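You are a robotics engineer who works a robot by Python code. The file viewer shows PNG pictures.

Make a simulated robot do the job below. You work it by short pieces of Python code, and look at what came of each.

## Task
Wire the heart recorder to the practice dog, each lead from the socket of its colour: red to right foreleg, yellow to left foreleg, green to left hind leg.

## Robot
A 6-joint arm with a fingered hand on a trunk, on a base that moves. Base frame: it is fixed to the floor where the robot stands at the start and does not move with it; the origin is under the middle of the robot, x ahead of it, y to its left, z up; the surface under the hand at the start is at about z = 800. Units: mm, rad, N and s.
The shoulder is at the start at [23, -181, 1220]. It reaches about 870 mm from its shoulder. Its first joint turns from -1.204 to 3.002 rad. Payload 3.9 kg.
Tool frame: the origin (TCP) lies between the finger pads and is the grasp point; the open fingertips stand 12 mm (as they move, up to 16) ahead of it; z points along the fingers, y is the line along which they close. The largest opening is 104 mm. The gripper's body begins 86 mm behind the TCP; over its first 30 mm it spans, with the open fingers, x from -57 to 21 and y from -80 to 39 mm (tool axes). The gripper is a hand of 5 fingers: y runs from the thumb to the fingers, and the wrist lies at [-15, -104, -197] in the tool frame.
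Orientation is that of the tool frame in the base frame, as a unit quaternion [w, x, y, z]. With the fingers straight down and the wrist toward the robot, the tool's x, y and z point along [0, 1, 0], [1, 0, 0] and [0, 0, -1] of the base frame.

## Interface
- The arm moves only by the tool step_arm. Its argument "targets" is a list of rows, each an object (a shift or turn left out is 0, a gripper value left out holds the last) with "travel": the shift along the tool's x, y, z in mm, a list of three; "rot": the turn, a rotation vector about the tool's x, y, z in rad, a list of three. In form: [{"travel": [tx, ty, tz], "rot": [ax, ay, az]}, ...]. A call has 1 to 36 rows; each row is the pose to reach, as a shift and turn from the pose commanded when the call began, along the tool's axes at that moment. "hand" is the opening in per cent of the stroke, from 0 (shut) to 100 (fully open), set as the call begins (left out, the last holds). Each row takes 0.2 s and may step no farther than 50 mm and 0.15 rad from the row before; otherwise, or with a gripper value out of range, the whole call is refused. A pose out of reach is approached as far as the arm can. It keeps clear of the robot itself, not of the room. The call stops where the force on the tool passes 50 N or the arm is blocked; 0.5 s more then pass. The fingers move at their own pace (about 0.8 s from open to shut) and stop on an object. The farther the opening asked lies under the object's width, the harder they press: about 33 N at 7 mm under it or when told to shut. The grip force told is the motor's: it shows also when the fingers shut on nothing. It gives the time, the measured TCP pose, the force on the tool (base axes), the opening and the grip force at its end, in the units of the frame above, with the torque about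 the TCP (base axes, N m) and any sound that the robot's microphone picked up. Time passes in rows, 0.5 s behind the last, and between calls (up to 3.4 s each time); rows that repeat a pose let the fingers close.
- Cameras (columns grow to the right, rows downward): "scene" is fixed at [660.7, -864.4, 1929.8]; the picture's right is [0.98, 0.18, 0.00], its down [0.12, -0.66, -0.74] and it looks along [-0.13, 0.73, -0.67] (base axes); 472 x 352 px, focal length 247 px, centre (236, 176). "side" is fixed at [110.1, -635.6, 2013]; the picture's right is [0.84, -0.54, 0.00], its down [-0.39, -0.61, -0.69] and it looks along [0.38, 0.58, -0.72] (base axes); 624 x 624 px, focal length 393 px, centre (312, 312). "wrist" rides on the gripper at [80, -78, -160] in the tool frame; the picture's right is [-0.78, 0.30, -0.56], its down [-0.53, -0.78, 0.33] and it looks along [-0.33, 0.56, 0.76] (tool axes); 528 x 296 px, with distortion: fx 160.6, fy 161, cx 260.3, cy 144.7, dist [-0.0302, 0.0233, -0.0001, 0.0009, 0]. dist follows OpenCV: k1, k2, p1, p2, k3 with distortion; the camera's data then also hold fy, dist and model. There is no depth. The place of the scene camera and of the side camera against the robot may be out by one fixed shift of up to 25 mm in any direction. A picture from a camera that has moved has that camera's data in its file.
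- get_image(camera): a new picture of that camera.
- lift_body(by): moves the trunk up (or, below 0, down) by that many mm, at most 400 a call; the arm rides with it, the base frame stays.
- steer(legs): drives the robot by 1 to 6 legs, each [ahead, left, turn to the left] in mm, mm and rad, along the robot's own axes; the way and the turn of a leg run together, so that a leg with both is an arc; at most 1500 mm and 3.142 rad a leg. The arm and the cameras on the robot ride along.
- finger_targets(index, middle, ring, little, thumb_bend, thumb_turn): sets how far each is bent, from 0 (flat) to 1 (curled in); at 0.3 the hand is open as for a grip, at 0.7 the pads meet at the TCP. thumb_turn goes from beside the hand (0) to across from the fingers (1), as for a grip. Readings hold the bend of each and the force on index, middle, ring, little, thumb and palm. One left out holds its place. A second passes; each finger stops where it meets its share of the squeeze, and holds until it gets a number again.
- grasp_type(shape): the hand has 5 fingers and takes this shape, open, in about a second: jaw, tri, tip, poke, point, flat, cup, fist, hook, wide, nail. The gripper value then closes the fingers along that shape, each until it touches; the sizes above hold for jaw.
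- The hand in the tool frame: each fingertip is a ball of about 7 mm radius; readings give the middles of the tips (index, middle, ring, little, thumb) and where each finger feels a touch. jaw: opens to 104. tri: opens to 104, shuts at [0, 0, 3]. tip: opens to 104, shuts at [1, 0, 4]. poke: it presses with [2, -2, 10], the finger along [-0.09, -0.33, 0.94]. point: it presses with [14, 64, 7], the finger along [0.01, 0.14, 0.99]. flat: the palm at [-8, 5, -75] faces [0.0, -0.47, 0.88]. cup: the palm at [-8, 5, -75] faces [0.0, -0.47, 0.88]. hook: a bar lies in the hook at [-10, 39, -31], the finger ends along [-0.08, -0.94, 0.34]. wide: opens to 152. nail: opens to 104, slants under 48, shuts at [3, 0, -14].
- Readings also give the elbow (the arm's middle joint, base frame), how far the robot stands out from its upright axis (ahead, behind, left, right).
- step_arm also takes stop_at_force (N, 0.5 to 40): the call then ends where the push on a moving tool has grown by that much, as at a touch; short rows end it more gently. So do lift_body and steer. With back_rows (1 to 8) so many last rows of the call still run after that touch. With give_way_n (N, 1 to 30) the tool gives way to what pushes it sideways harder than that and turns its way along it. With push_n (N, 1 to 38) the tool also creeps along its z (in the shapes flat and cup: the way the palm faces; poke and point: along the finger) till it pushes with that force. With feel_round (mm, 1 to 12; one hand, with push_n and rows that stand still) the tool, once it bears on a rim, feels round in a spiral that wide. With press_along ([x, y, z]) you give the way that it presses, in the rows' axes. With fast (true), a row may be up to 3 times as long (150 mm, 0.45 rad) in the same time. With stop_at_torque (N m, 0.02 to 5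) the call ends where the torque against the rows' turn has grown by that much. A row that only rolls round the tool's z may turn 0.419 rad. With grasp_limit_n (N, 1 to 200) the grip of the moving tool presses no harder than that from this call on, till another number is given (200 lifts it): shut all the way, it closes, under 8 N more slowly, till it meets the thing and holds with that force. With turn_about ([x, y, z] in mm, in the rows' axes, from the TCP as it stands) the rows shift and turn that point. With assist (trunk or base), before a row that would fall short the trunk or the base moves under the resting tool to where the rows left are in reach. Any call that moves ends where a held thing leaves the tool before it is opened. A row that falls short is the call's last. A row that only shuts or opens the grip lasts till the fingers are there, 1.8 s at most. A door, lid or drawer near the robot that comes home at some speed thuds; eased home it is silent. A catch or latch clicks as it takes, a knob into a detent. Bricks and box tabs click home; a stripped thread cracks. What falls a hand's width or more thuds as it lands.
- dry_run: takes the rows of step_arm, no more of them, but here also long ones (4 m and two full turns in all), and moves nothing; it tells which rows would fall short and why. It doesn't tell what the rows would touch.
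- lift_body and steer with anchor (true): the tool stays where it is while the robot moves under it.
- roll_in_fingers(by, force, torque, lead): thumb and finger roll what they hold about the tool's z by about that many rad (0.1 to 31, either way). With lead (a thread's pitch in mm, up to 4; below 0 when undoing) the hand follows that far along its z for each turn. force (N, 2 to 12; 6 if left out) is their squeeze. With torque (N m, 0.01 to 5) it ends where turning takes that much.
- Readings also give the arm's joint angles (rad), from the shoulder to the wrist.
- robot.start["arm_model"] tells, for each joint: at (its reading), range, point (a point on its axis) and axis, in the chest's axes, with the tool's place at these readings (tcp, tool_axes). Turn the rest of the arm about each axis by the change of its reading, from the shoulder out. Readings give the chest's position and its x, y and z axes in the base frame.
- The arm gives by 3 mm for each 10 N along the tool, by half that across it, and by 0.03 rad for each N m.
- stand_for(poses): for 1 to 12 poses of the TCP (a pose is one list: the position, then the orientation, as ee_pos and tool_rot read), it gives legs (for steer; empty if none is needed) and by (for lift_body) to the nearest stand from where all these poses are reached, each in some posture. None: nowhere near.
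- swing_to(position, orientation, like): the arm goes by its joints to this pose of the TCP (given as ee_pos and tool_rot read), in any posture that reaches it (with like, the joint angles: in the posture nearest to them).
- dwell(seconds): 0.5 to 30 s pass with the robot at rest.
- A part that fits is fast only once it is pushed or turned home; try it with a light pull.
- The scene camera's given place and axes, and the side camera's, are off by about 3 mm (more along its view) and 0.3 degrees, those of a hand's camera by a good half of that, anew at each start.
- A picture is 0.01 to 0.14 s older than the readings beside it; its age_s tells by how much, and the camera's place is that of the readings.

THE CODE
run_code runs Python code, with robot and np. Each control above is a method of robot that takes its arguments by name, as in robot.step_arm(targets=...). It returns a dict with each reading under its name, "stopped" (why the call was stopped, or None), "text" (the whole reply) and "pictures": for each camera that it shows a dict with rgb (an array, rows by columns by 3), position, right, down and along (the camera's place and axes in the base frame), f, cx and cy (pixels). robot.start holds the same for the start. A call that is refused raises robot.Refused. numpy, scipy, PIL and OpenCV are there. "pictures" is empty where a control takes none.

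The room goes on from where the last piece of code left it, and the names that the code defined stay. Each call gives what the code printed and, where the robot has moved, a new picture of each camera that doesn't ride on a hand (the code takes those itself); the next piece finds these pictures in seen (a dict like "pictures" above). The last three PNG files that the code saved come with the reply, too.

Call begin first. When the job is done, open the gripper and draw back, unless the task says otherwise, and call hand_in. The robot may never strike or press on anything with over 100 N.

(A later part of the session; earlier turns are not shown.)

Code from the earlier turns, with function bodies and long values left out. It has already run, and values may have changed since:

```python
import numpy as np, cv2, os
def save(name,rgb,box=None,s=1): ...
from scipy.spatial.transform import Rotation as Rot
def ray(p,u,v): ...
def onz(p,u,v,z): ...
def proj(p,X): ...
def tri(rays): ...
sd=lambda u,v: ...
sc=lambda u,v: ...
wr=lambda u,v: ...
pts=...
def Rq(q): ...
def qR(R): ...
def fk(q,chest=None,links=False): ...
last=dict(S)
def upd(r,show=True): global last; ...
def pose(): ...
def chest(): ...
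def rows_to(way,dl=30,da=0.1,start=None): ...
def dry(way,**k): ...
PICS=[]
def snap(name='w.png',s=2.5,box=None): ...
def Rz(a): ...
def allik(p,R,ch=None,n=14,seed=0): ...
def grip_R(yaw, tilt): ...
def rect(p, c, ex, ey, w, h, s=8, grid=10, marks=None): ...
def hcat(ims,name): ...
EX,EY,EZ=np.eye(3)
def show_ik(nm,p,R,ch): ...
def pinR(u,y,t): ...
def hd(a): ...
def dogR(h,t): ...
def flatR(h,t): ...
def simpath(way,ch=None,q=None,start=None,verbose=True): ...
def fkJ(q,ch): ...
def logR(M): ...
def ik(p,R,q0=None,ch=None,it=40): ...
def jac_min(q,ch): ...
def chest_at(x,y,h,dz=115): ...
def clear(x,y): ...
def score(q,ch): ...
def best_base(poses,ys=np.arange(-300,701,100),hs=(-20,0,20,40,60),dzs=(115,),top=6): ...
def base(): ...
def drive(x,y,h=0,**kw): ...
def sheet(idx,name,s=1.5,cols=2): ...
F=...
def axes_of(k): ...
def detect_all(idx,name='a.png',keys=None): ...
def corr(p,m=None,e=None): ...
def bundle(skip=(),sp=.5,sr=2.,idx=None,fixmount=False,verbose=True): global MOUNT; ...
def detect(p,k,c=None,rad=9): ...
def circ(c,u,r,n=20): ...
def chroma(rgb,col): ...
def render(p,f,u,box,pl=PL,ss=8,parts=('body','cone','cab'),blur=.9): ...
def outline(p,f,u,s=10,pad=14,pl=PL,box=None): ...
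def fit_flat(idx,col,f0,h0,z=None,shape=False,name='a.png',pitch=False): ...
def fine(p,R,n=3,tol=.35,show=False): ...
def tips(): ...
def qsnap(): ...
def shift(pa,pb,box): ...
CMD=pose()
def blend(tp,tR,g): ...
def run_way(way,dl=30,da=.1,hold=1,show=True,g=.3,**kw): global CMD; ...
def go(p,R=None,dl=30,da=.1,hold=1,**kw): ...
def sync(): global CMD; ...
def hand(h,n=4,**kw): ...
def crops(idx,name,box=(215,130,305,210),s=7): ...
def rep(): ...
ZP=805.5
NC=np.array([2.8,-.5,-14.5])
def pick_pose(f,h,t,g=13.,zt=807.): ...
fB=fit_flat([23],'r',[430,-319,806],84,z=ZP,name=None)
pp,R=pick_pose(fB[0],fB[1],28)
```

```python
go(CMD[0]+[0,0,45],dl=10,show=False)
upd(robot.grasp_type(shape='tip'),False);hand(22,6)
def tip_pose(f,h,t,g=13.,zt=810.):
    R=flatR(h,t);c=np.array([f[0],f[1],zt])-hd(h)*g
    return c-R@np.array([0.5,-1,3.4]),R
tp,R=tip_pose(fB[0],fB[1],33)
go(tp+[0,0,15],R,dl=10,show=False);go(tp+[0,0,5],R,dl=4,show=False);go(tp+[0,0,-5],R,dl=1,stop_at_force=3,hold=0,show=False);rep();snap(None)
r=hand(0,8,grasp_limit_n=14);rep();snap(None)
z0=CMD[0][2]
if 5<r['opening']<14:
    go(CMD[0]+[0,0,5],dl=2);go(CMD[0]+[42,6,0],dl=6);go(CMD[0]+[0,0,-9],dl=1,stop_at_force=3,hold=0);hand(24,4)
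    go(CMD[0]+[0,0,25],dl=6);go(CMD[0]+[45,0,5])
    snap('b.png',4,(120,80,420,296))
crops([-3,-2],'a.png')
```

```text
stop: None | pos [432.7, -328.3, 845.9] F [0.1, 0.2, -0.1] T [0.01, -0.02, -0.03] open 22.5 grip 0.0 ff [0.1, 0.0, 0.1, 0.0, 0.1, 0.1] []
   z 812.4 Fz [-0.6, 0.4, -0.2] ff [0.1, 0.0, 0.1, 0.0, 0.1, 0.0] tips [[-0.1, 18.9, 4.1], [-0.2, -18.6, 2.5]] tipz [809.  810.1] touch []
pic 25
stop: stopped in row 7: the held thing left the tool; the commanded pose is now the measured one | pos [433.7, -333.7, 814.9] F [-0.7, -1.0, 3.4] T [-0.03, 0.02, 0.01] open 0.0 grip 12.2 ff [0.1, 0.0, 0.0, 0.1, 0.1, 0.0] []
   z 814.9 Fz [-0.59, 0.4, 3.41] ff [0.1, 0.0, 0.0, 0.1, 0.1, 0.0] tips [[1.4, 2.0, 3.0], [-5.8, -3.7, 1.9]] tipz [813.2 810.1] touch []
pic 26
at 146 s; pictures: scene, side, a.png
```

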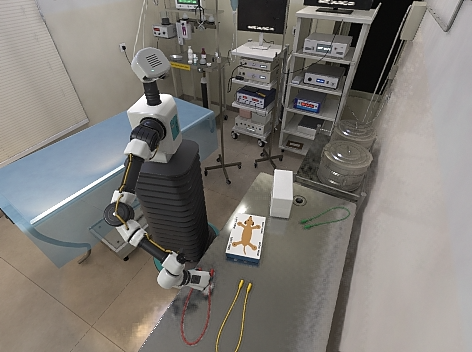

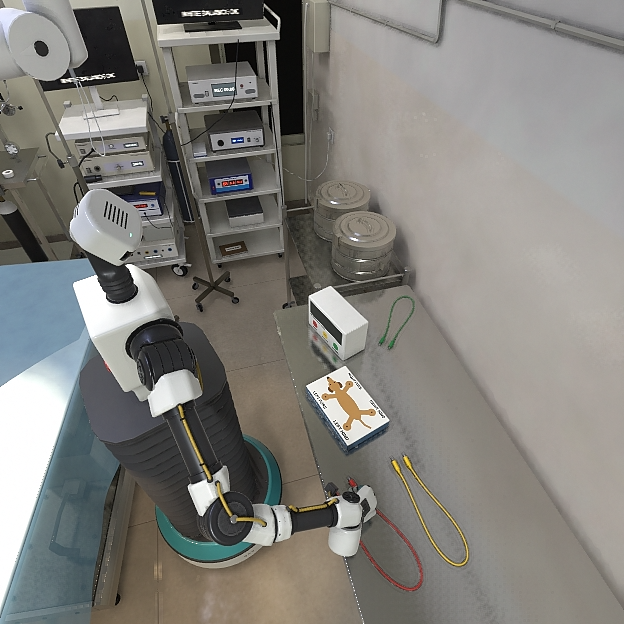

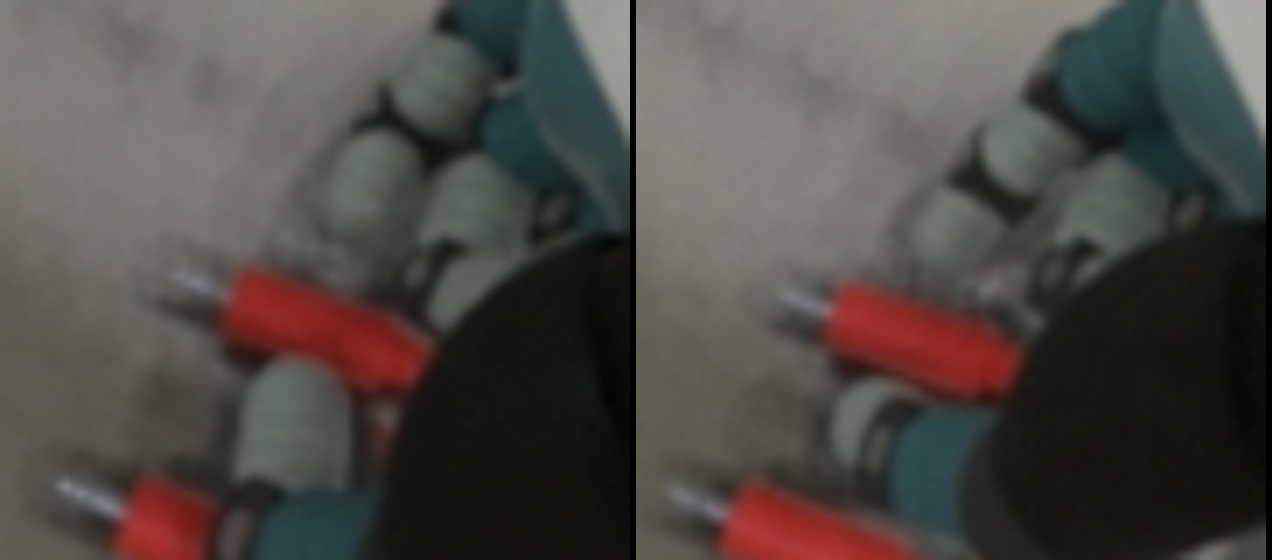

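```python
save('b.png',PICS[-1]['rgb'],(120,80,420,296),4)
sync();go(CMD[0]+[0,0,12],dl=4);hand(22);go(CMD[0]+[0,0,30],dl=8);go(CMD[0]+[55,-10,20]);snap('a.png')
```

```text
stop: None | pos [432.7, -333.7, 825.8] F [0.0, 0.3, 0.4] T [0.01, -0.03, 0.02] open 0.0 grip 13.7 ff [0.0, 0.0, 0.0, 0.0, 0.1, 0.0] []
stop: None | pos [432.8, -333.6, 825.7] F [0.1, 0.3, -0.1] T [-0.02, -0.02, 0.0] open 22.2 grip 0.1 ff [0.0, 0.0, 0.1, 0.0, 0.0, 0.1] []
stop: None | pos [433.7, -334.4, 857.8] F [-0.2, 0.2, -0.4] T [-0.03, 0.0, 0.0] open 22.2 grip 0.2 ff [0.0, 0.1, 0.1, 0.1, 0.0, 0.0] []
stop: None | pos [486.8, -343.8, 876.9] F [0.4, 0.1, 1.1] T [0.0, -0.01, 0.0] open 22.2 grip 0.0 ff [0.0, 0.0, 0.1, 0.1, 0.0, 0.0] []
pic 27
at 151 s; pictures: scene, side, b.png, a.png
```

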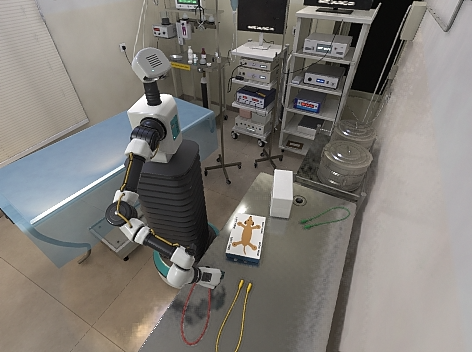

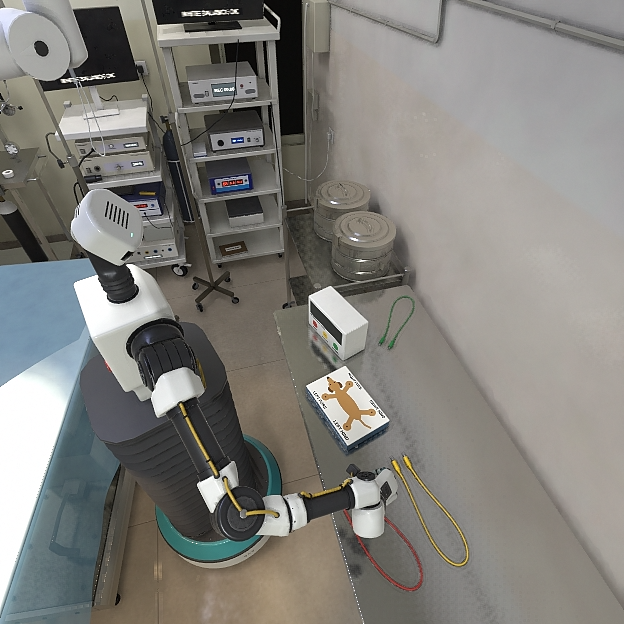

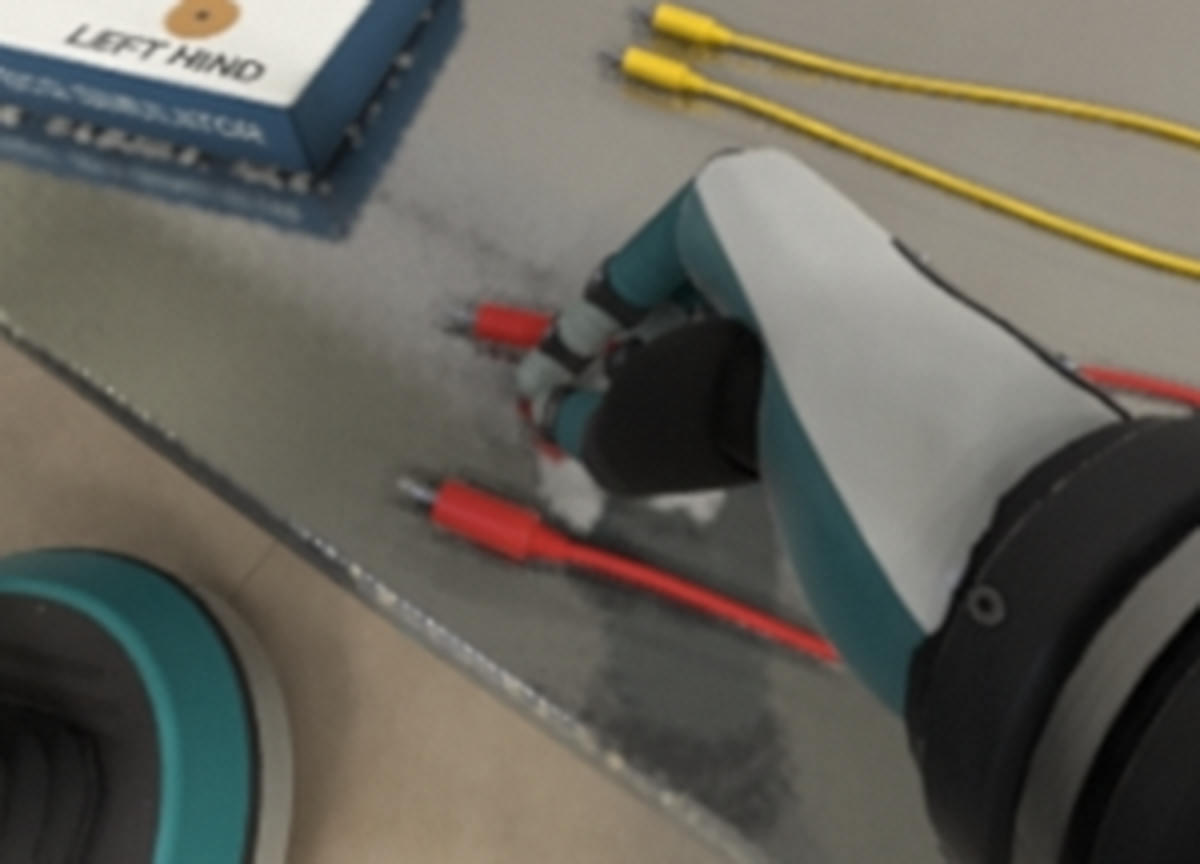

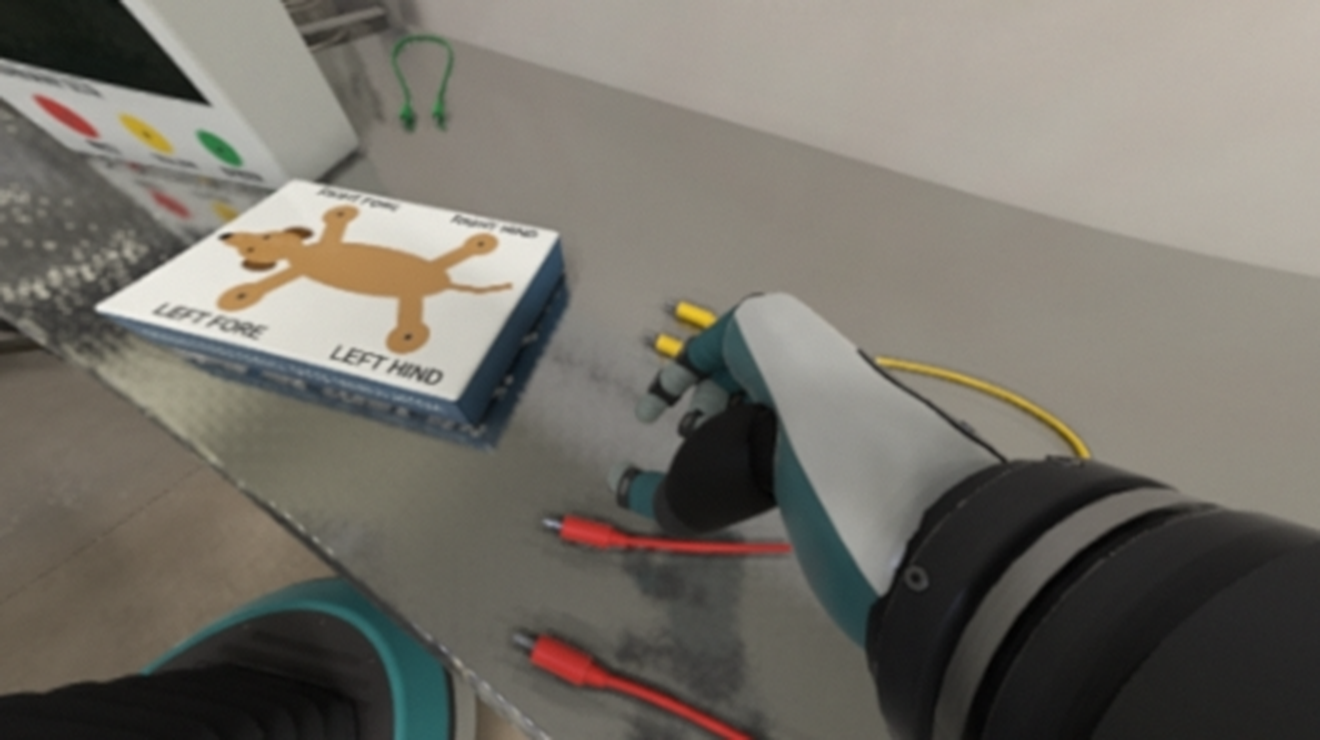

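```python
def guess(p,uvf,uvr,s=2.5,z=None):
    z=ZP if z is None else z;c=corr(p);a=onz(c,uvf[0]/s,uvf[1]/s,z);b=onz(c,uvr[0]/s,uvr[1]/s,z);return a,np.degrees(np.arctan2(*(a-b)[1::-1]))
f0,h0=guess(PICS[-1],(562,526),(615,537));print(f0,h0)
fB=fit_flat([len(PICS)-1],'r',f0,h0,z=ZP,name=None)
upd(robot.grasp_type(shape='nail'),False);hand(24,6,grasp_limit_n=5)
pp,R=pick_pose(fB[0],fB[1],28);print(pp);simpath([(pp,R)])
go(pp+[45,0,45],R);snap(None)
fB=fit_flat([len(PICS)-1],'r',fB[0],fB[1],z=ZP,name='c.png')
pp,R=pick_pose(fB[0],fB[1],28);print(pp)
def setdown(pp,R):
    go(pp+[0,0,30],R,show=False);go(pp+[0,0,15],R,dl=8,show=False);print('off',(pose()[0]-pp).round(2))
    for k in range(3):
        r=go(pp+[0,0,-7],R,dl=1,stop_at_force=3,hold=0,show=False)
        r=upd(robot.step_arm(targets=[{}]*3),False);rep()
        if r['mean force'][2]>1 or pose()[0][2]<pp[2]-3:break
setdown(pp,R)
snap(None);crops([-1],'a.png')
```

```text
[ 453.489 -306.362  805.5  ] 92.23161011624755
plug [ 453.31 -307.8   805.5    91.11    5.9    27.5     0.  ] rms 0.05
stop: None | pos [486.5, -343.9, 876.9] F [-0.7, 0.9, -0.8] T [0.01, 0.01, 0.01] open 25.0 grip 0.0 ff [0.0, 0.0, 0.1, 0.1, 0.1, 0.0] []
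[ 453.976 -316.457  792.883]
[ 454. -316.  793.] q [-0.14  0.88  1.23  1.76 -0.82 -0.59] smin 0.22 err 0.000 elbow [ 117. -288. 1124.] q2min 0.88
stop: None | pos [499.2, -315.1, 837.7] F [0.5, -0.7, 0.3] T [-0.03, -0.01, 0.02] open 25.0 grip 0.1 ff [0.0, 0.0, 0.1, 0.0, 0.1, 0.0] []
pic 28
plug [ 452.49 -307.46  805.5    91.25    5.9    27.5     0.  ] rms 0.143
[ 453.178 -316.115  792.883]
off [ 0.42 -0.49 12.52]
   z 794.3 Fz [0.02, 0.02, 0.4] ff [0.0, 0.1, 0.0, 0.1, 0.0, 0.0] tips [[1.7, 19.0, -14.2], [3.3, -19.9, -14.8]] tipz [807.6 809. ] touch []
   z 793.9 Fz [-0.12, -0.37, 0.94] ff [0.0, 0.0, 0.0, 0.0, 0.7, 0.1] tips [[1.7, 19.0, -14.2], [1.6, -19.6, -15.1]] tipz [807.2 808.1] touch [([-1.6, -22.4, -7.4], 799.8)]
   z 793.8 Fz [-0.05, -0.1, 0.18] ff [0.1, 0.0, 0.1, 0.0, 0.2, 0.1] tips [[1.7, 19.0, -14.2], [2.7, -20.3, -15.2]] tipz [807.1 808.6] touch []
pic 29
at 166 s; pictures: scene, side, c.png, a.png
```

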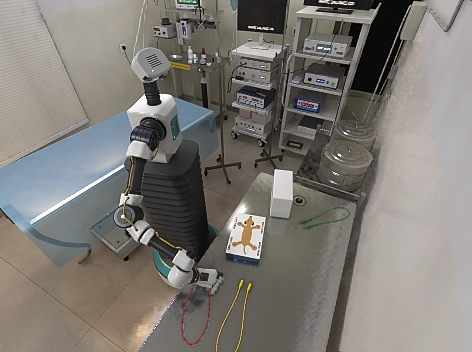

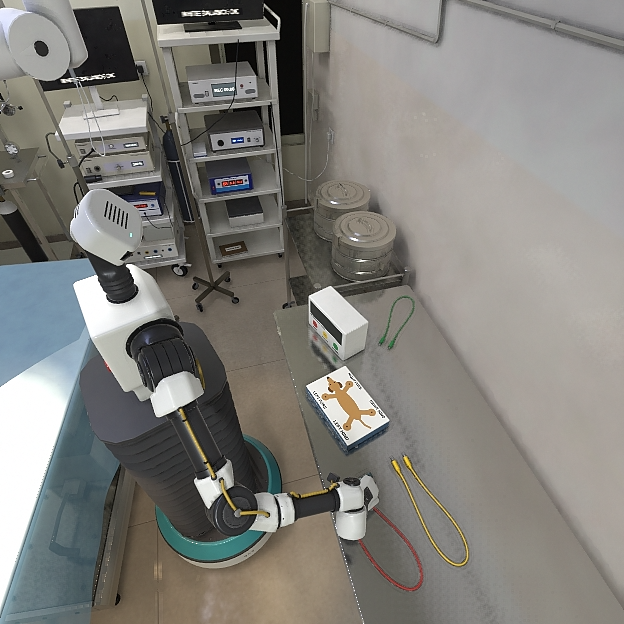

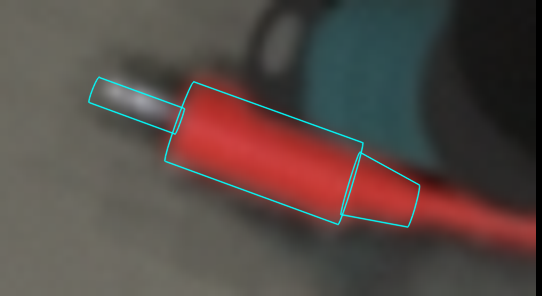

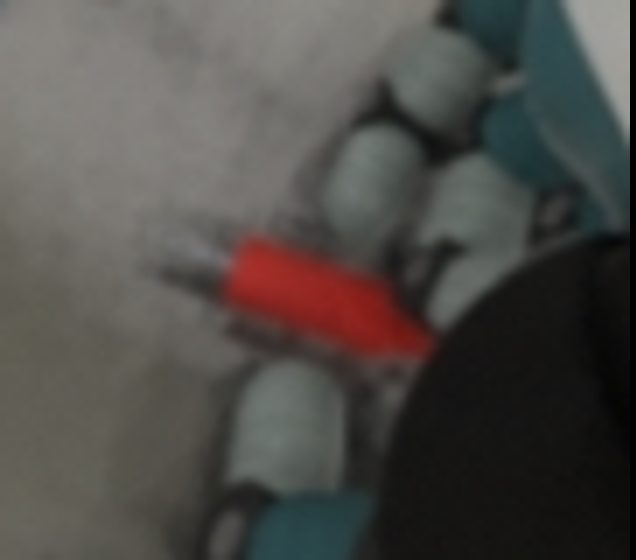

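```python
dn=(pose()[1].T@np.array([0,0,-1.])).tolist()
r=upd(robot.step_arm(targets=[{}]*5,push_n=3,press_along=dn));rep()
r=upd(robot.step_arm(targets=[{}]*10,push_n=3,press_along=dn,hand=0,grasp_limit_n=5));rep();sync()
snap(None);crops([-2,-1],'a.png')
```

```text
stop: None | pos [453.5, -318.5, 793.6] F [-1.3, -0.3, 4.5] T [0.01, 0.11, 0.02] open 25.4 grip 0.1 ff [0.0, 0.2, 0.0, 0.0, 4.4, 0.0] []
   z 793.6 Fz [-0.19, -0.13, 3.26] ff [0.0, 0.2, 0.0, 0.0, 4.4, 0.0] tips [[3.1, 19.4, -13.7], [2.9, -20.4, -14.9]] tipz [807.2 808.1] touch [([-1.5, -23.1, -7.8], 799.8)]
stop: None | pos [453.0, -318.5, 793.4] F [-0.4, -1.7, 3.4] T [-0.04, 0.03, 0.01] open 6.9 grip 4.9 ff [5.7, 0.1, 0.1, 0.1, 7.3, 0.1] []
   z 793.4 Fz [-0.21, -0.01, 2.83] ff [5.7, 0.1, 0.1, 0.1, 7.3, 0.1] tips [[3.8, 9.2, -14.4], [2.9, -12.7, -15.1]] tipz [807.9 808.1] touch [([3.4, 5.3, -12.9], 806.4), ([1.3, -9.0, -11.7], 804.3)]
pic 30
at 170 s; pictures: scene, side, a.png
```

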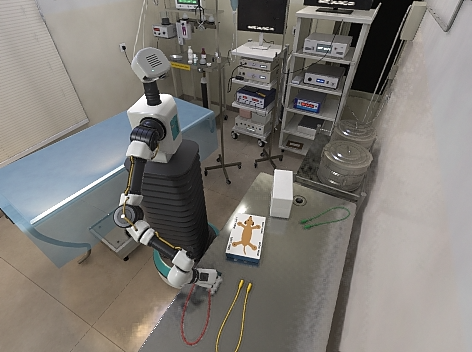

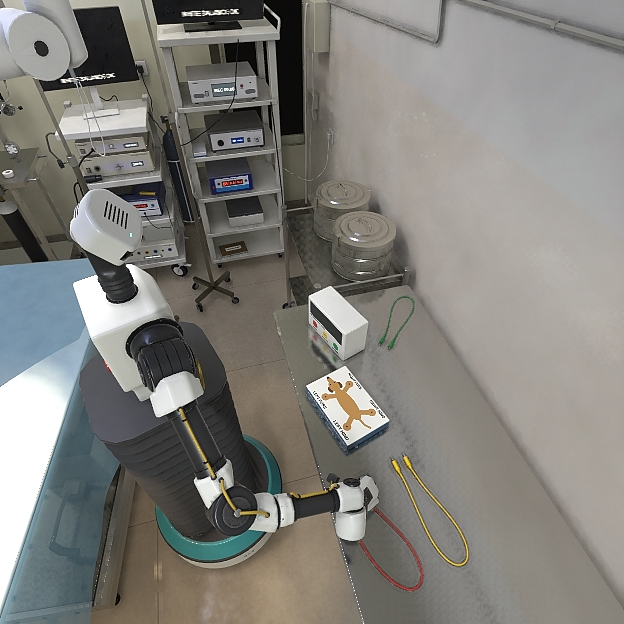

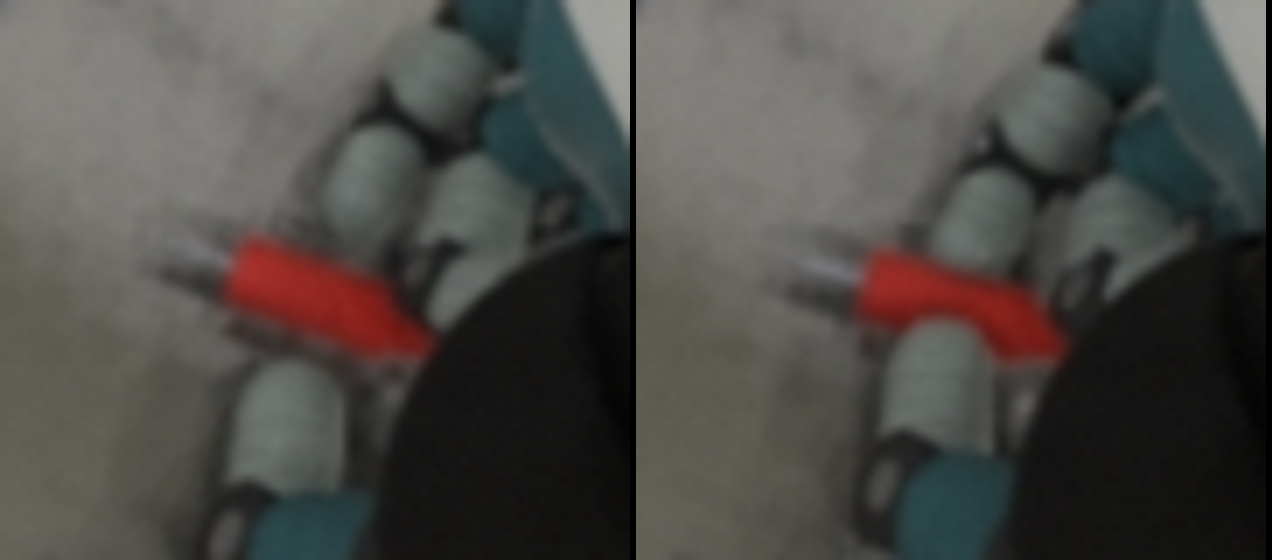

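```python
GRASP=pose()
go(CMD[0]+[0,0,6],dl=2,hold=3);rep();snap(None)
for g in (7,9):
    r=hand(0,6,grasp_limit_n=g);rep();snap(None)
    if r['stopped']:break
upd(robot.dwell(seconds=5));rep();snap(None)
crops([-4,-3,-2,-1],'a.png',(225,145,290,200),7)
```

```text
stop: None | pos [453.1, -318.7, 795.7] F [0.0, 0.0, -0.6] T [0.01, -0.01, 0.02] open 6.2 grip 2.4 ff [3.7, 0.1, 0.0, 0.1, 3.6, 0.0] []
   z 795.7 Fz [-0.04, 0.22, -0.17] ff [3.7, 0.1, 0.0, 0.1, 3.6, 0.0] tips [[3.1, 8.7, -13.7], [2.9, -12.7, -15.1]] tipz [809.3 810.4] touch [([2.9, 4.5, -13.2], 808.7), ([2.7, -6.8, -13.6], 809.0)]
pic 31
stop: None | pos [453.2, -318.6, 795.6] F [-0.8, -0.5, -0.2] T [-0.03, -0.03, 0.02] open 6.2 grip 3.3 ff [3.7, 0.1, 0.0, 0.0, 3.7, 0.0] []
   z 795.6 Fz [0.13, -0.16, 0.04] ff [3.7, 0.1, 0.0, 0.0, 3.7, 0.0] tips [[3.1, 8.7, -13.7], [2.9, -12.7, -15.1]] tipz [809.2 810.3] touch [([3.3, 4.0, -12.6], 808.3), ([2.1, -7.6, -14.3], 809.2)]
pic 32
stop: None | pos [453.1, -318.6, 795.7] F [-0.5, 0.3, 0.0] T [-0.02, 0.03, 0.01] open 6.1 grip 4.2 ff [4.1, 0.0, 0.0, 0.1, 3.9, 0.0] []
   z 795.7 Fz [-0.17, 0.02, -0.23] ff [4.1, 0.0, 0.0, 0.1, 3.9, 0.0] tips [[4.4, 8.8, -13.0], [2.9, -12.7, -15.1]] tipz [809.2 810.4] touch [([2.7, 3.5, -13.3], 808.7), ([2.1, -6.4, -13.5], 808.6)]
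pic 33
stop: None | pos [453.2, -318.6, 795.7] F [-1.1, 0.4, -0.2] T [-0.02, -0.03, -0.02] open 6.1 grip 4.2 ff [4.1, 0.1, 0.0, 0.1, 3.8, 0.0] []
   z 795.7 Fz [-0.02, 0.04, -0.11] ff [4.1, 0.1, 0.0, 0.1, 3.8, 0.0] tips [[4.4, 8.8, -13.0], [2.9, -12.7, -15.1]] tipz [809.2 810.4] touch [([3.2, 3.7, -12.9], 808.6), ([2.5, -7.0, -13.7], 809.0)]
pic 34
at 179 s; pictures: scene, side, a.png
```

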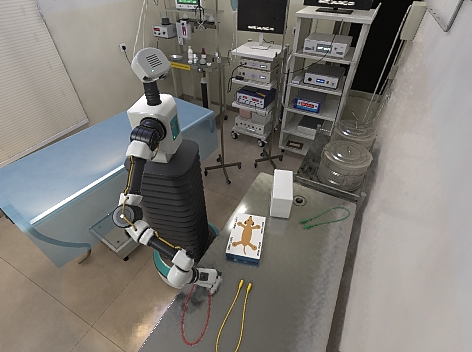

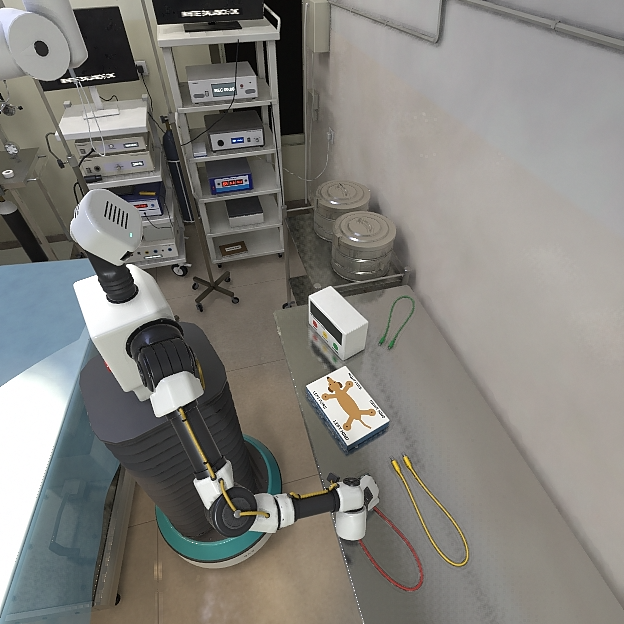

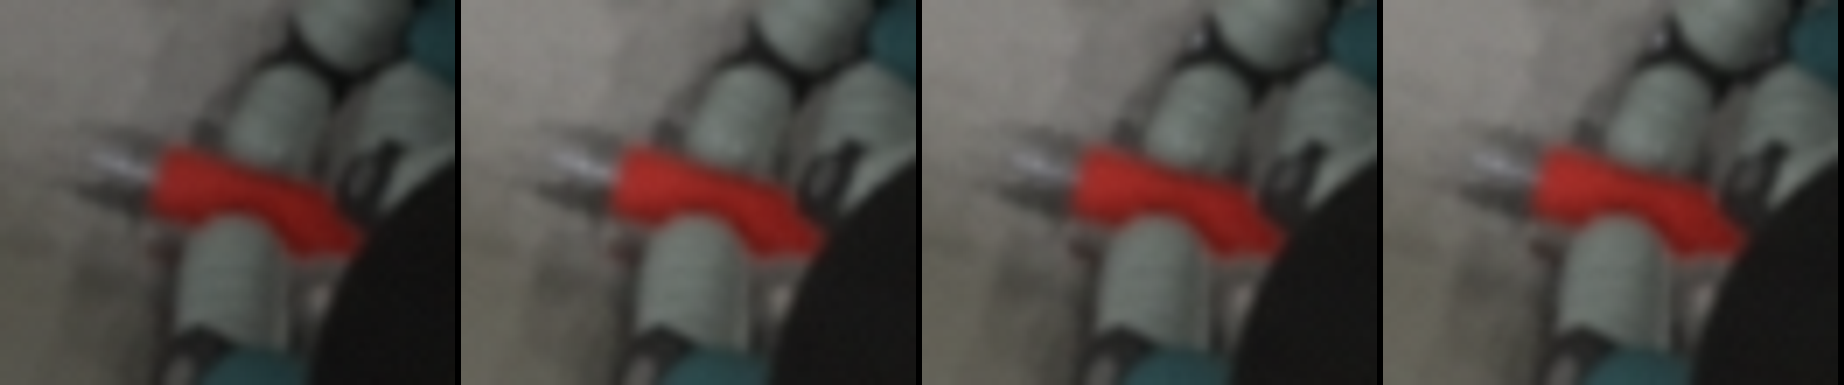

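```python
for g in (12,15,18):
    r=hand(0,6,grasp_limit_n=g);rep();snap(None)
    if r['stopped'] or r['opening']<4:break
upd(robot.dwell(seconds=5));rep();snap(None)
crops([-4,-3,-2,-1],'a.png',(225,145,290,200),7)
```

```text
stop: None | pos [453.2, -318.6, 795.7] F [-0.8, 0.0, 0.1] T [-0.01, -0.01, 0.0] open 6.9 grip 5.4 ff [5.3, 0.0, 0.0, 0.1, 5.2, 0.1] []
   z 795.7 Fz [-0.09, 0.06, -0.11] ff [5.3, 0.0, 0.0, 0.1, 5.2, 0.1] tips [[3.9, 8.6, -13.3], [2.9, -12.7, -15.1]] tipz [809.3 810.4] touch [([3.9, 3.7, -13.3], 809.3), ([2.8, -8.0, -13.3], 808.7)]
pic 35
stop: None | pos [453.2, -318.6, 795.6] F [0.0, 0.0, 0.3] T [-0.02, 0.0, 0.04] open 6.9 grip 6.8 ff [5.5, 0.0, 0.0, 0.1, 5.4, 0.1] []
   z 795.6 Fz [-0.18, 0.16, 0.06] ff [5.5, 0.0, 0.0, 0.1, 5.4, 0.1] tips [[3.9, 8.6, -13.3], [2.9, -12.7, -15.1]] tipz [809.2 810.3] touch [([4.7, 3.3, -12.4], 808.8), ([2.7, -7.0, -14.2], 809.4)]
pic 36
stop: None | pos [453.2, -318.6, 795.7] F [0.4, 0.7, 0.2] T [0.0, 0.04, -0.01] open 5.5 grip 7.6 ff [7.0, 0.0, 0.1, 0.0, 6.9, 0.0] []
   z 795.7 Fz [-0.18, 0.1, 0.13] ff [7.0, 0.0, 0.1, 0.0, 6.9, 0.0] tips [[3.8, 8.4, -12.3], [2.9, -12.7, -15.1]] tipz [808.3 810.4] touch [([3.8, 4.0, -13.0], 809.0), ([2.7, -8.4, -14.2], 809.5)]
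pic 37
stop: None | pos [453.2, -318.6, 795.7] F [0.2, -0.3, 0.3] T [0.0, 0.01, 0.02] open 5.5 grip 7.9 ff [7.0, 0.0, 0.0, 0.1, 6.9, 0.0] []
   z 795.7 Fz [-0.01, -0.06, -0.03] ff [7.0, 0.0, 0.0, 0.1, 6.9, 0.0] tips [[3.8, 8.4, -12.3], [2.9, -12.7, -15.1]] tipz [808.3 810.4] touch [([4.0, 4.6, -12.4], 808.5), ([2.7, -7.8, -14.1], 809.4)]
pic 38
at 188 s; pictures: scene, side, a.png
```

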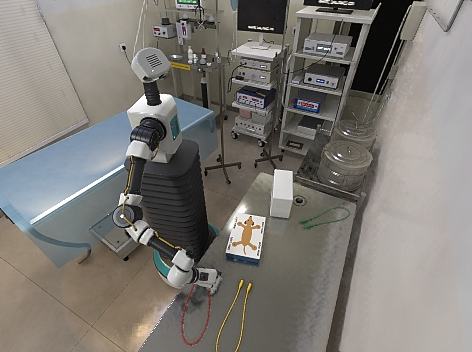

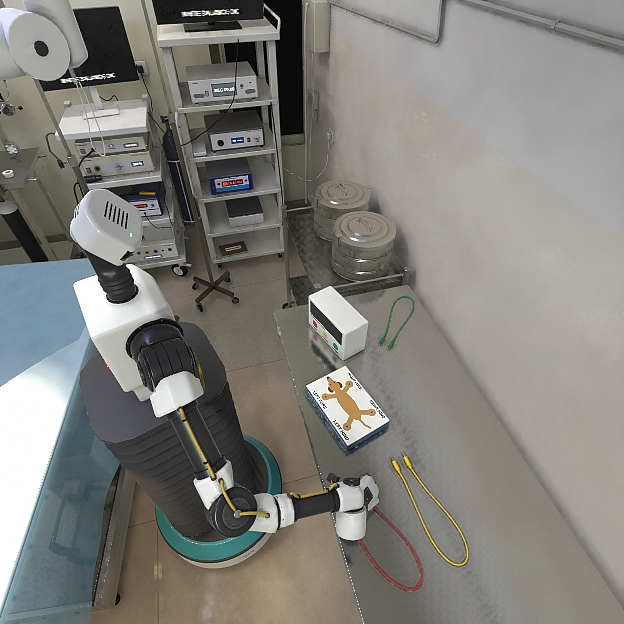

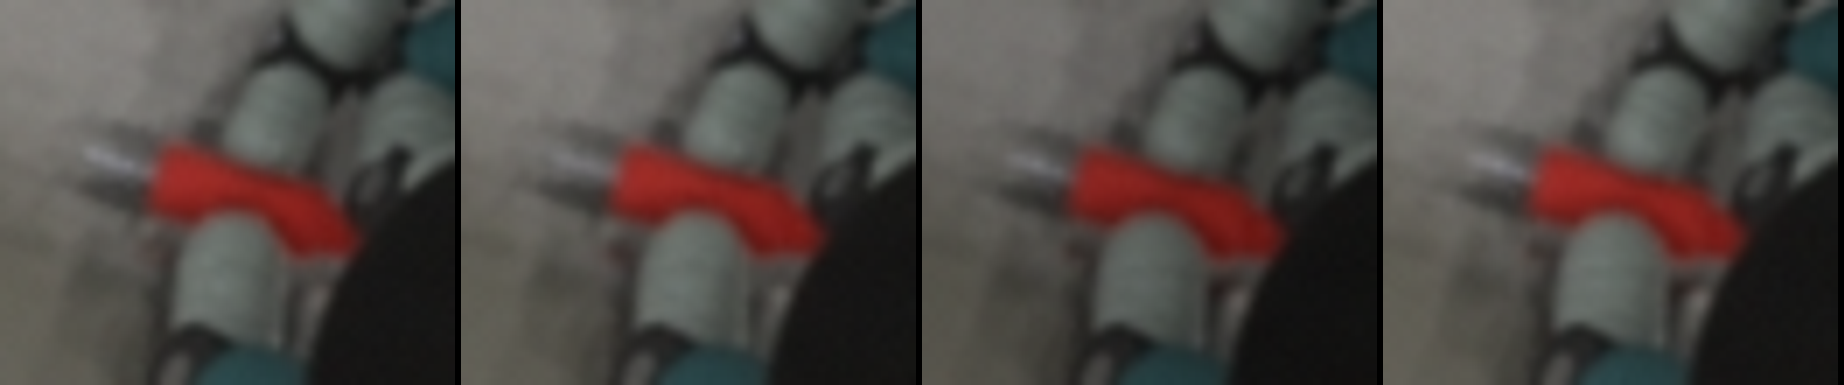

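```python
def slerp(Ra,Rb,f): return Ra@Rot.from_rotvec(f*Rot.from_matrix(Ra.T@Rb).as_rotvec()).as_matrix()
Rd=dogR(-5,28);R0=CMD[1]
way=[(CMD[0]+[0,0,30],R0),([470,-290,890],R0),([550,-180,925],slerp(R0,Rd,.5)),([630,-55,915],Rd),([650,-45,870],Rd)]
simpath(way);print(robot.dry_run(targets=rows_to(way,60,.25))['text'])
go(*way[0],dl=6);rep();snap(None);go(*way[1],dl=10);rep();snap(None)
r=go(*way[2],dl=10,da=.05);rep();snap('b.png');crops([-4,-3,-2,-1],'a.png',(225,145,290,200),7)
```

```text
[ 453. -319.  828.] q [-0.24  0.99  1.37  1.83 -0.76 -0.5 ] smin 0.23 err 0.000 elbow [ 103. -311. 1155.] q2min 0.93
[ 470. -290.  890.] q [-0.39  1.19  1.64  1.83 -0.59 -0.23] smin 0.18 err 0.000 elbow [  98. -341. 1212.] q2min 1.05
[ 550. -180.  925.] q [-0.24  0.76  1.97  1.01 -0.65 -0.67] smin 0.17 err 0.000 elbow [  89. -263. 1099.] q2min 0.76
[630. -55. 915.] q [-0.02  0.23  1.84  0.96 -0.83 -2.03] smin 0.27 err 0.000 elbow [ 141. -111. 1016.] q2min 0.23
[650. -45. 870.] q [ 0.05  0.18  1.64  1.03 -0.78 -2.2 ] smin 0.29 err 0.000 elbow [ 164.  -92. 1015.] q2min 0.18
every row is in reach
fingertips at the last pose, as now bent (base frame): [[637.0, -35.0, 875.0], [602.0, -42.0, 907.0], [604.0, -44.0, 925.0], [605.0, -46.0, 938.0], [634.0, -56.0, 877.0]]
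stop: None | pos [452.5, -317.7, 828.2] F [-0.7, -0.1, -0.4] T [-0.01, 0.04, 0.02] open 4.9 grip 8.5 ff [7.1, 0.0, 0.1, 0.1, 6.9, 0.0] []
   z 828.2 Fz [-0.7, -0.1, -0.4] ff [7.1, 0.0, 0.1, 0.1, 6.9, 0.0] tips [[3.8, 8.4, -12.3], [3.7, -12.7, -15.4]] tipz [840.9 843.5] touch [([2.4, 3.9, -10.8], 838.9), ([2.9, -8.1, -11.1], 839.4)]
pic 39
stop: None | pos [470.7, -290.4, 891.6] F [-0.3, 0.1, 0.3] T [0.01, 0.0, 0.0] open 4.9 grip 8.1 ff [7.3, 0.0, 0.0, 0.0, 6.9, 0.0] []
   z 891.6 Fz [-0.3, 0.1, 0.3] ff [7.3, 0.0, 0.0, 0.0, 6.9, 0.0] tips [[3.8, 8.4, -12.3], [3.7, -12.7, -15.4]] tipz [904.3 906.9] touch [([3.0, 3.9, -11.4], 903.1), ([2.8, -7.3, -10.8], 902.4)]
pic 40
stop: None | pos [548.4, -179.9, 924.4] F [-0.7, -0.8, 0.3] T [0.01, 0.0, -0.02] open 4.9 grip 8.0 ff [7.4, 0.0, 0.0, 0.1, 6.8, 0.0] []
   z 924.4 Fz [-0.7, -0.8, 0.3] ff [7.4, 0.0, 0.0, 0.1, 6.8, 0.0] tips [[3.8, 8.4, -12.3], [3.7, -12.7, -15.4]] tipz [937.1 933.5] touch [([2.8, 3.7, -9.4], 933.3), ([2.6, -8.5, -11.0], 931.1)]
pic 41
at 197 s; pictures: scene, side, b.png, a.png
```

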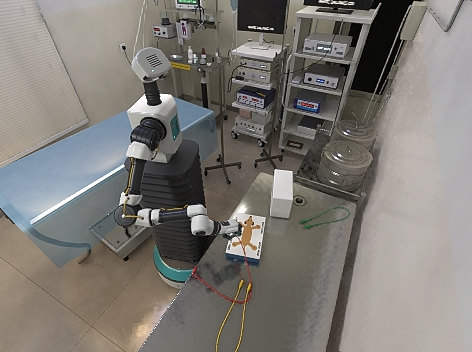

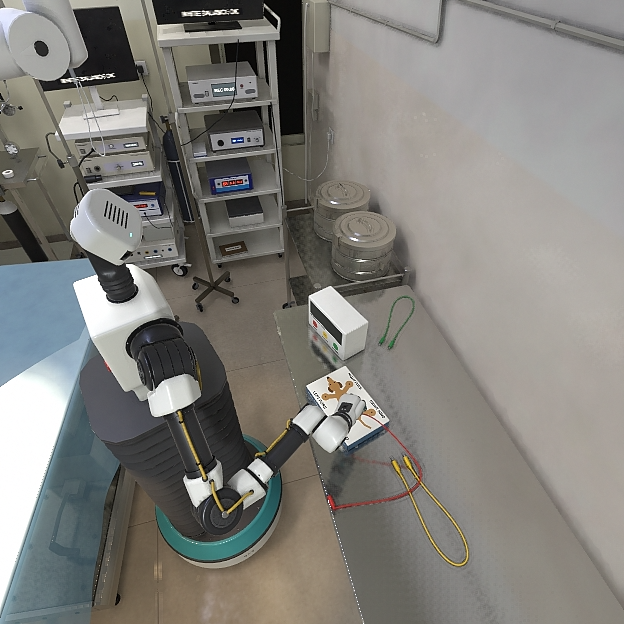

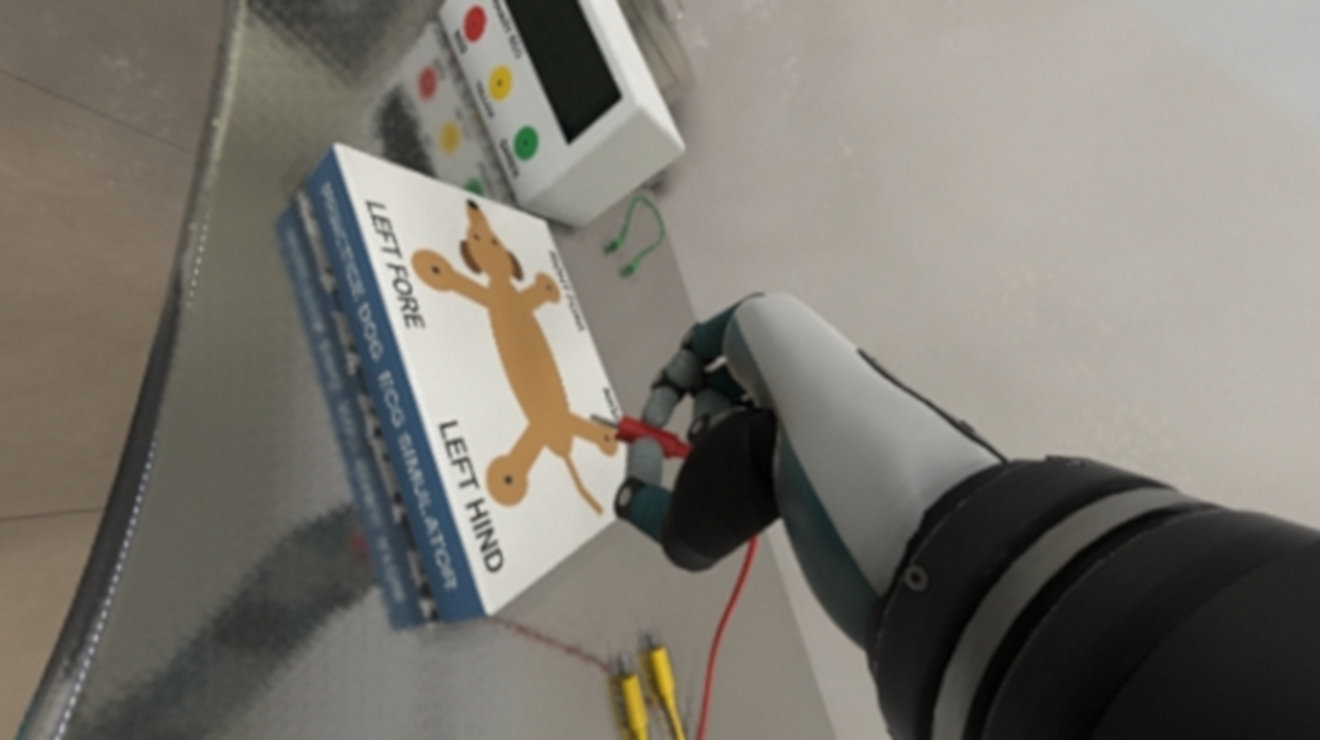

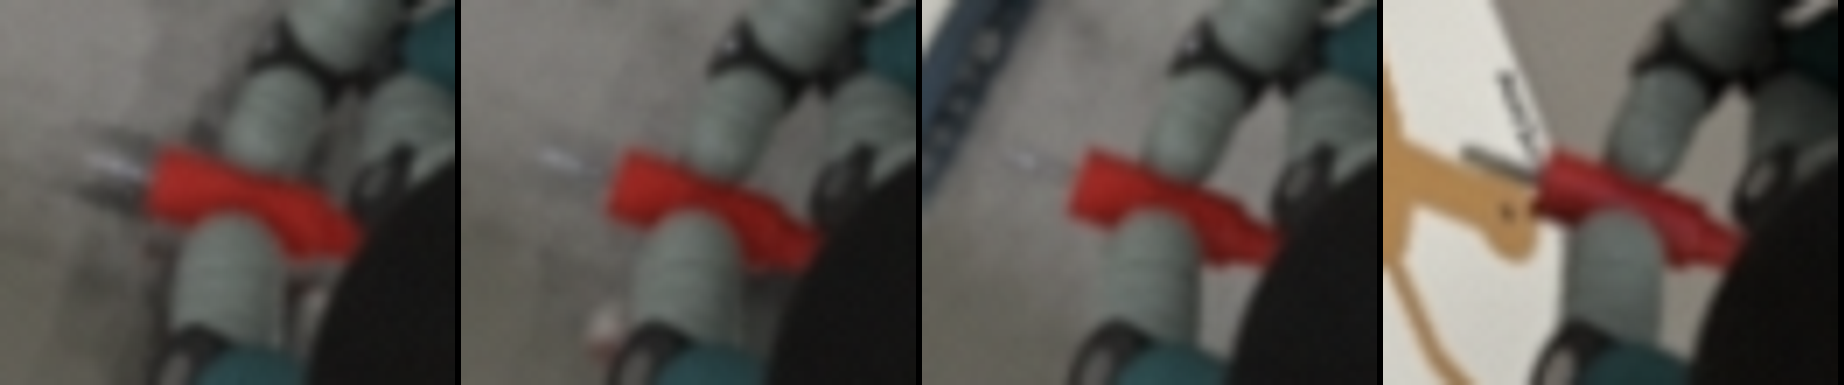

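```python
def top(name='a.png',c=(600,-150,805),w=700,h=1000,s=1.0,cams=('side','scene')):
    ims=[]
    for k in cams:
        p=dict(robot.get_image(camera=k)['pictures'][k]);p['position']=p['position']+CAMOFF[k];ims.append(rect(p,c,EX,EY,w,h,s,100))
    hcat(ims,name)
CAMOFF={'side':np.zeros(3),'scene':np.zeros(3)}
for k,f in (('side',sd),('scene',sc)):
    j=0 if k=='side' else 1
    CAMOFF[k]=np.mean([F[n]-(lambda o,dd:o+dd*(F[n][2]-o[2])/dd[2])(*f(*pts[n][j])) for n in ('RF','LF','RH','LH')],0)
print(CAMOFF)
top()
for _ in range(3): upd(robot.step_arm(targets=[{}]),False);print(last['touch'],last['finger forces'])
```

```text
{'side': array([-0.036, 10.386,  0.   ]), 'scene': array([ 2.224, 21.173,  0.   ])}
[[2.6, 4.4, -9.7], None, None, None, [2.7, -8.4, -11.7]] [7.4, 0.0, 0.0, 0.0, 7.0, 0.0]
[[3.3, 3.7, -10.2], None, None, None, [2.9, -7.7, -11.1]] [7.3, 0.0, 0.0, 0.0, 6.9, 0.0]
[[3.2, 3.9, -9.4], None, None, None, [3.2, -7.7, -10.5]] [7.2, 0.0, 0.1, 0.1, 6.9, 0.1]
at 198 s; pictures: scene, side, a.png
```

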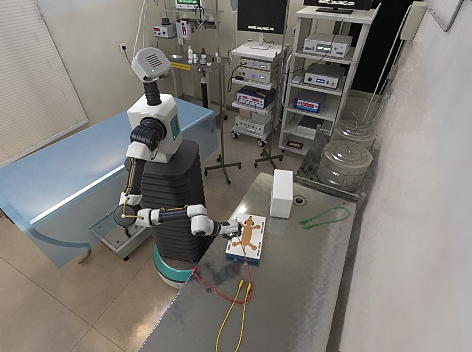

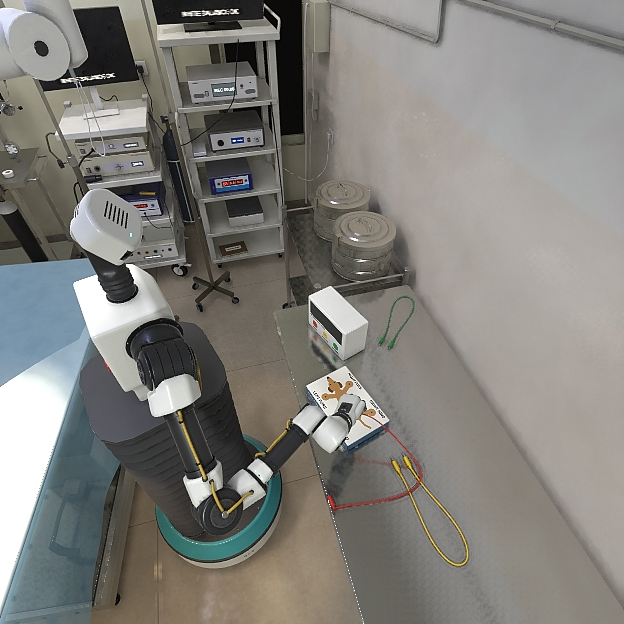

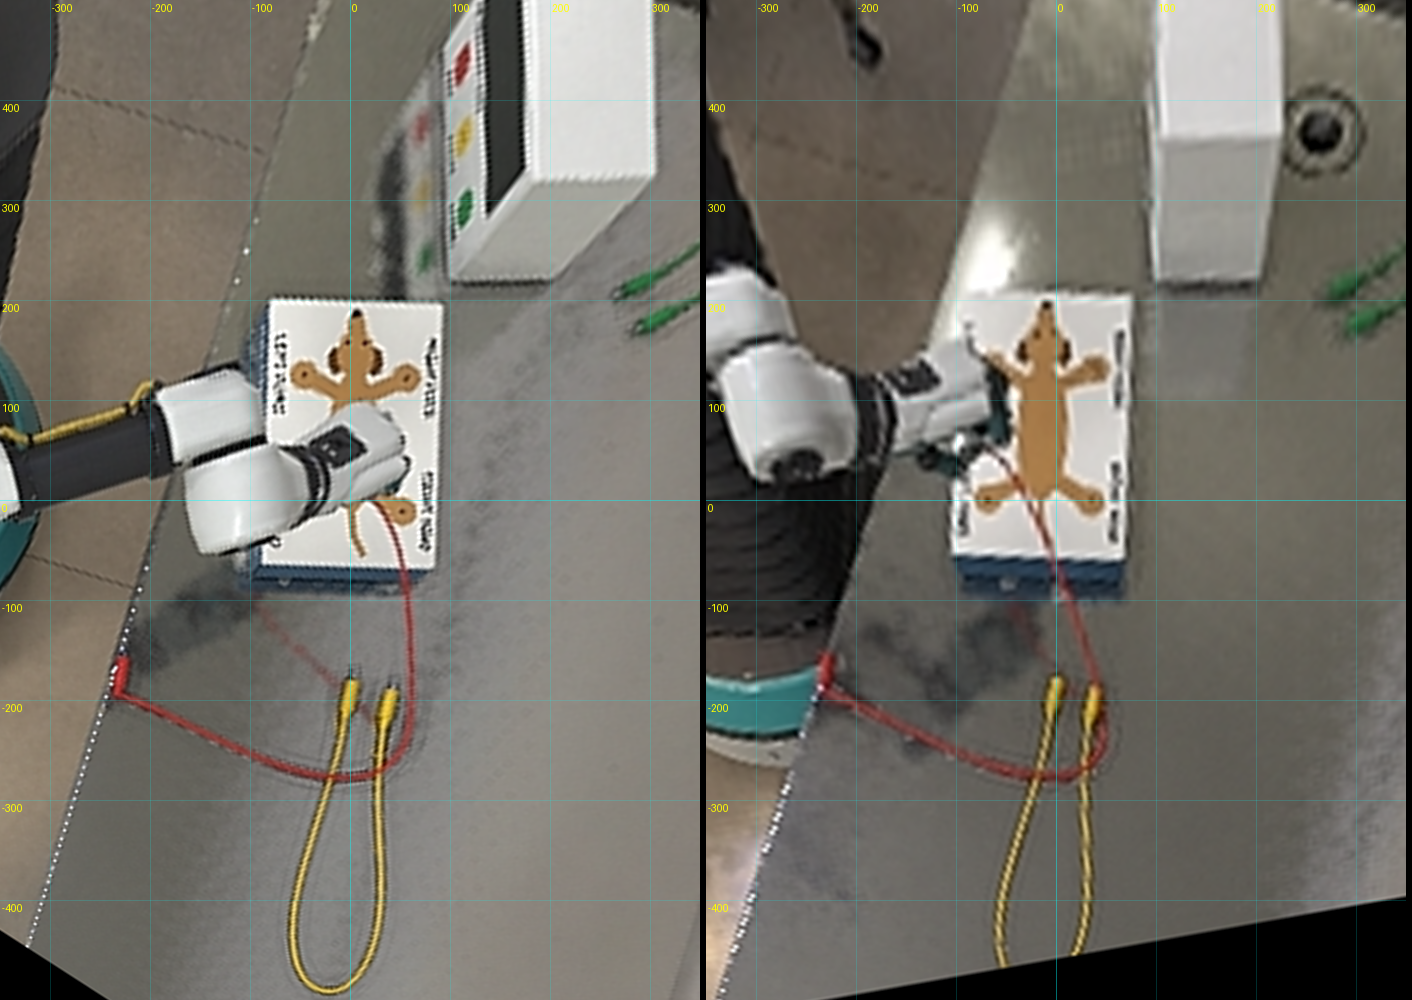

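```python
def sidepic(k='side'):
    p=dict(robot.get_image(camera=k)['pictures'][k]);p['position']=p['position']+CAMOFF[k];return p
ims=[rect(sidepic(),(450,-340,805),EX,EY,240,200,1.5,50)]
pa,Ra=CMD;pb=np.array([640,-70,1010.])
simpath([(pb,Rd)])
for f in (.25,.5,.75,1):
    r=go(pa+(pb-pa)*f,slerp(Ra,Rd,f),dl=6,da=.03,show=False);print(r['stopped'],r['opening'],r['finger forces'],r.get('touch'))
    ims.append(rect(sidepic(),(450,-340,805),EX,EY,240,200,1.5,50))
    if r['stopped']:break
hcat(ims,'a.png');snap('b.png');top('c.png')
```

```text
[ 640.  -70. 1010.] q [ 0.04  0.35  2.03  0.91 -0.96 -1.75] smin 0.27 err 0.000 elbow [ 162. -146. 1028.] q2min 0.35
None 4.8 [7.3, 0.0, 0.2, 0.0, 6.9, 0.0] [[2.5, 3.3, -9.7], None, None, None, [3.2, -8.6, -10.4]]
None 5.1 [7.1, 0.0, 0.0, 0.0, 6.9, 0.0] [[2.3, 4.2, -10.2], None, None, None, [1.4, -8.3, -11.8]]
None 5.1 [7.1, 0.1, 0.0, 0.1, 7.0, 0.0] [[2.5, 4.8, -9.4], None, None, None, [1.6, -8.4, -10.9]]
None 5.2 [7.1, 0.1, 0.0, 0.0, 7.0, 0.1] [[1.5, 3.2, -10.3], None, None, None, [1.7, -7.3, -11.0]]
pic 42
at 207 s; pictures: scene, side, a.png, b.png, c.png
```

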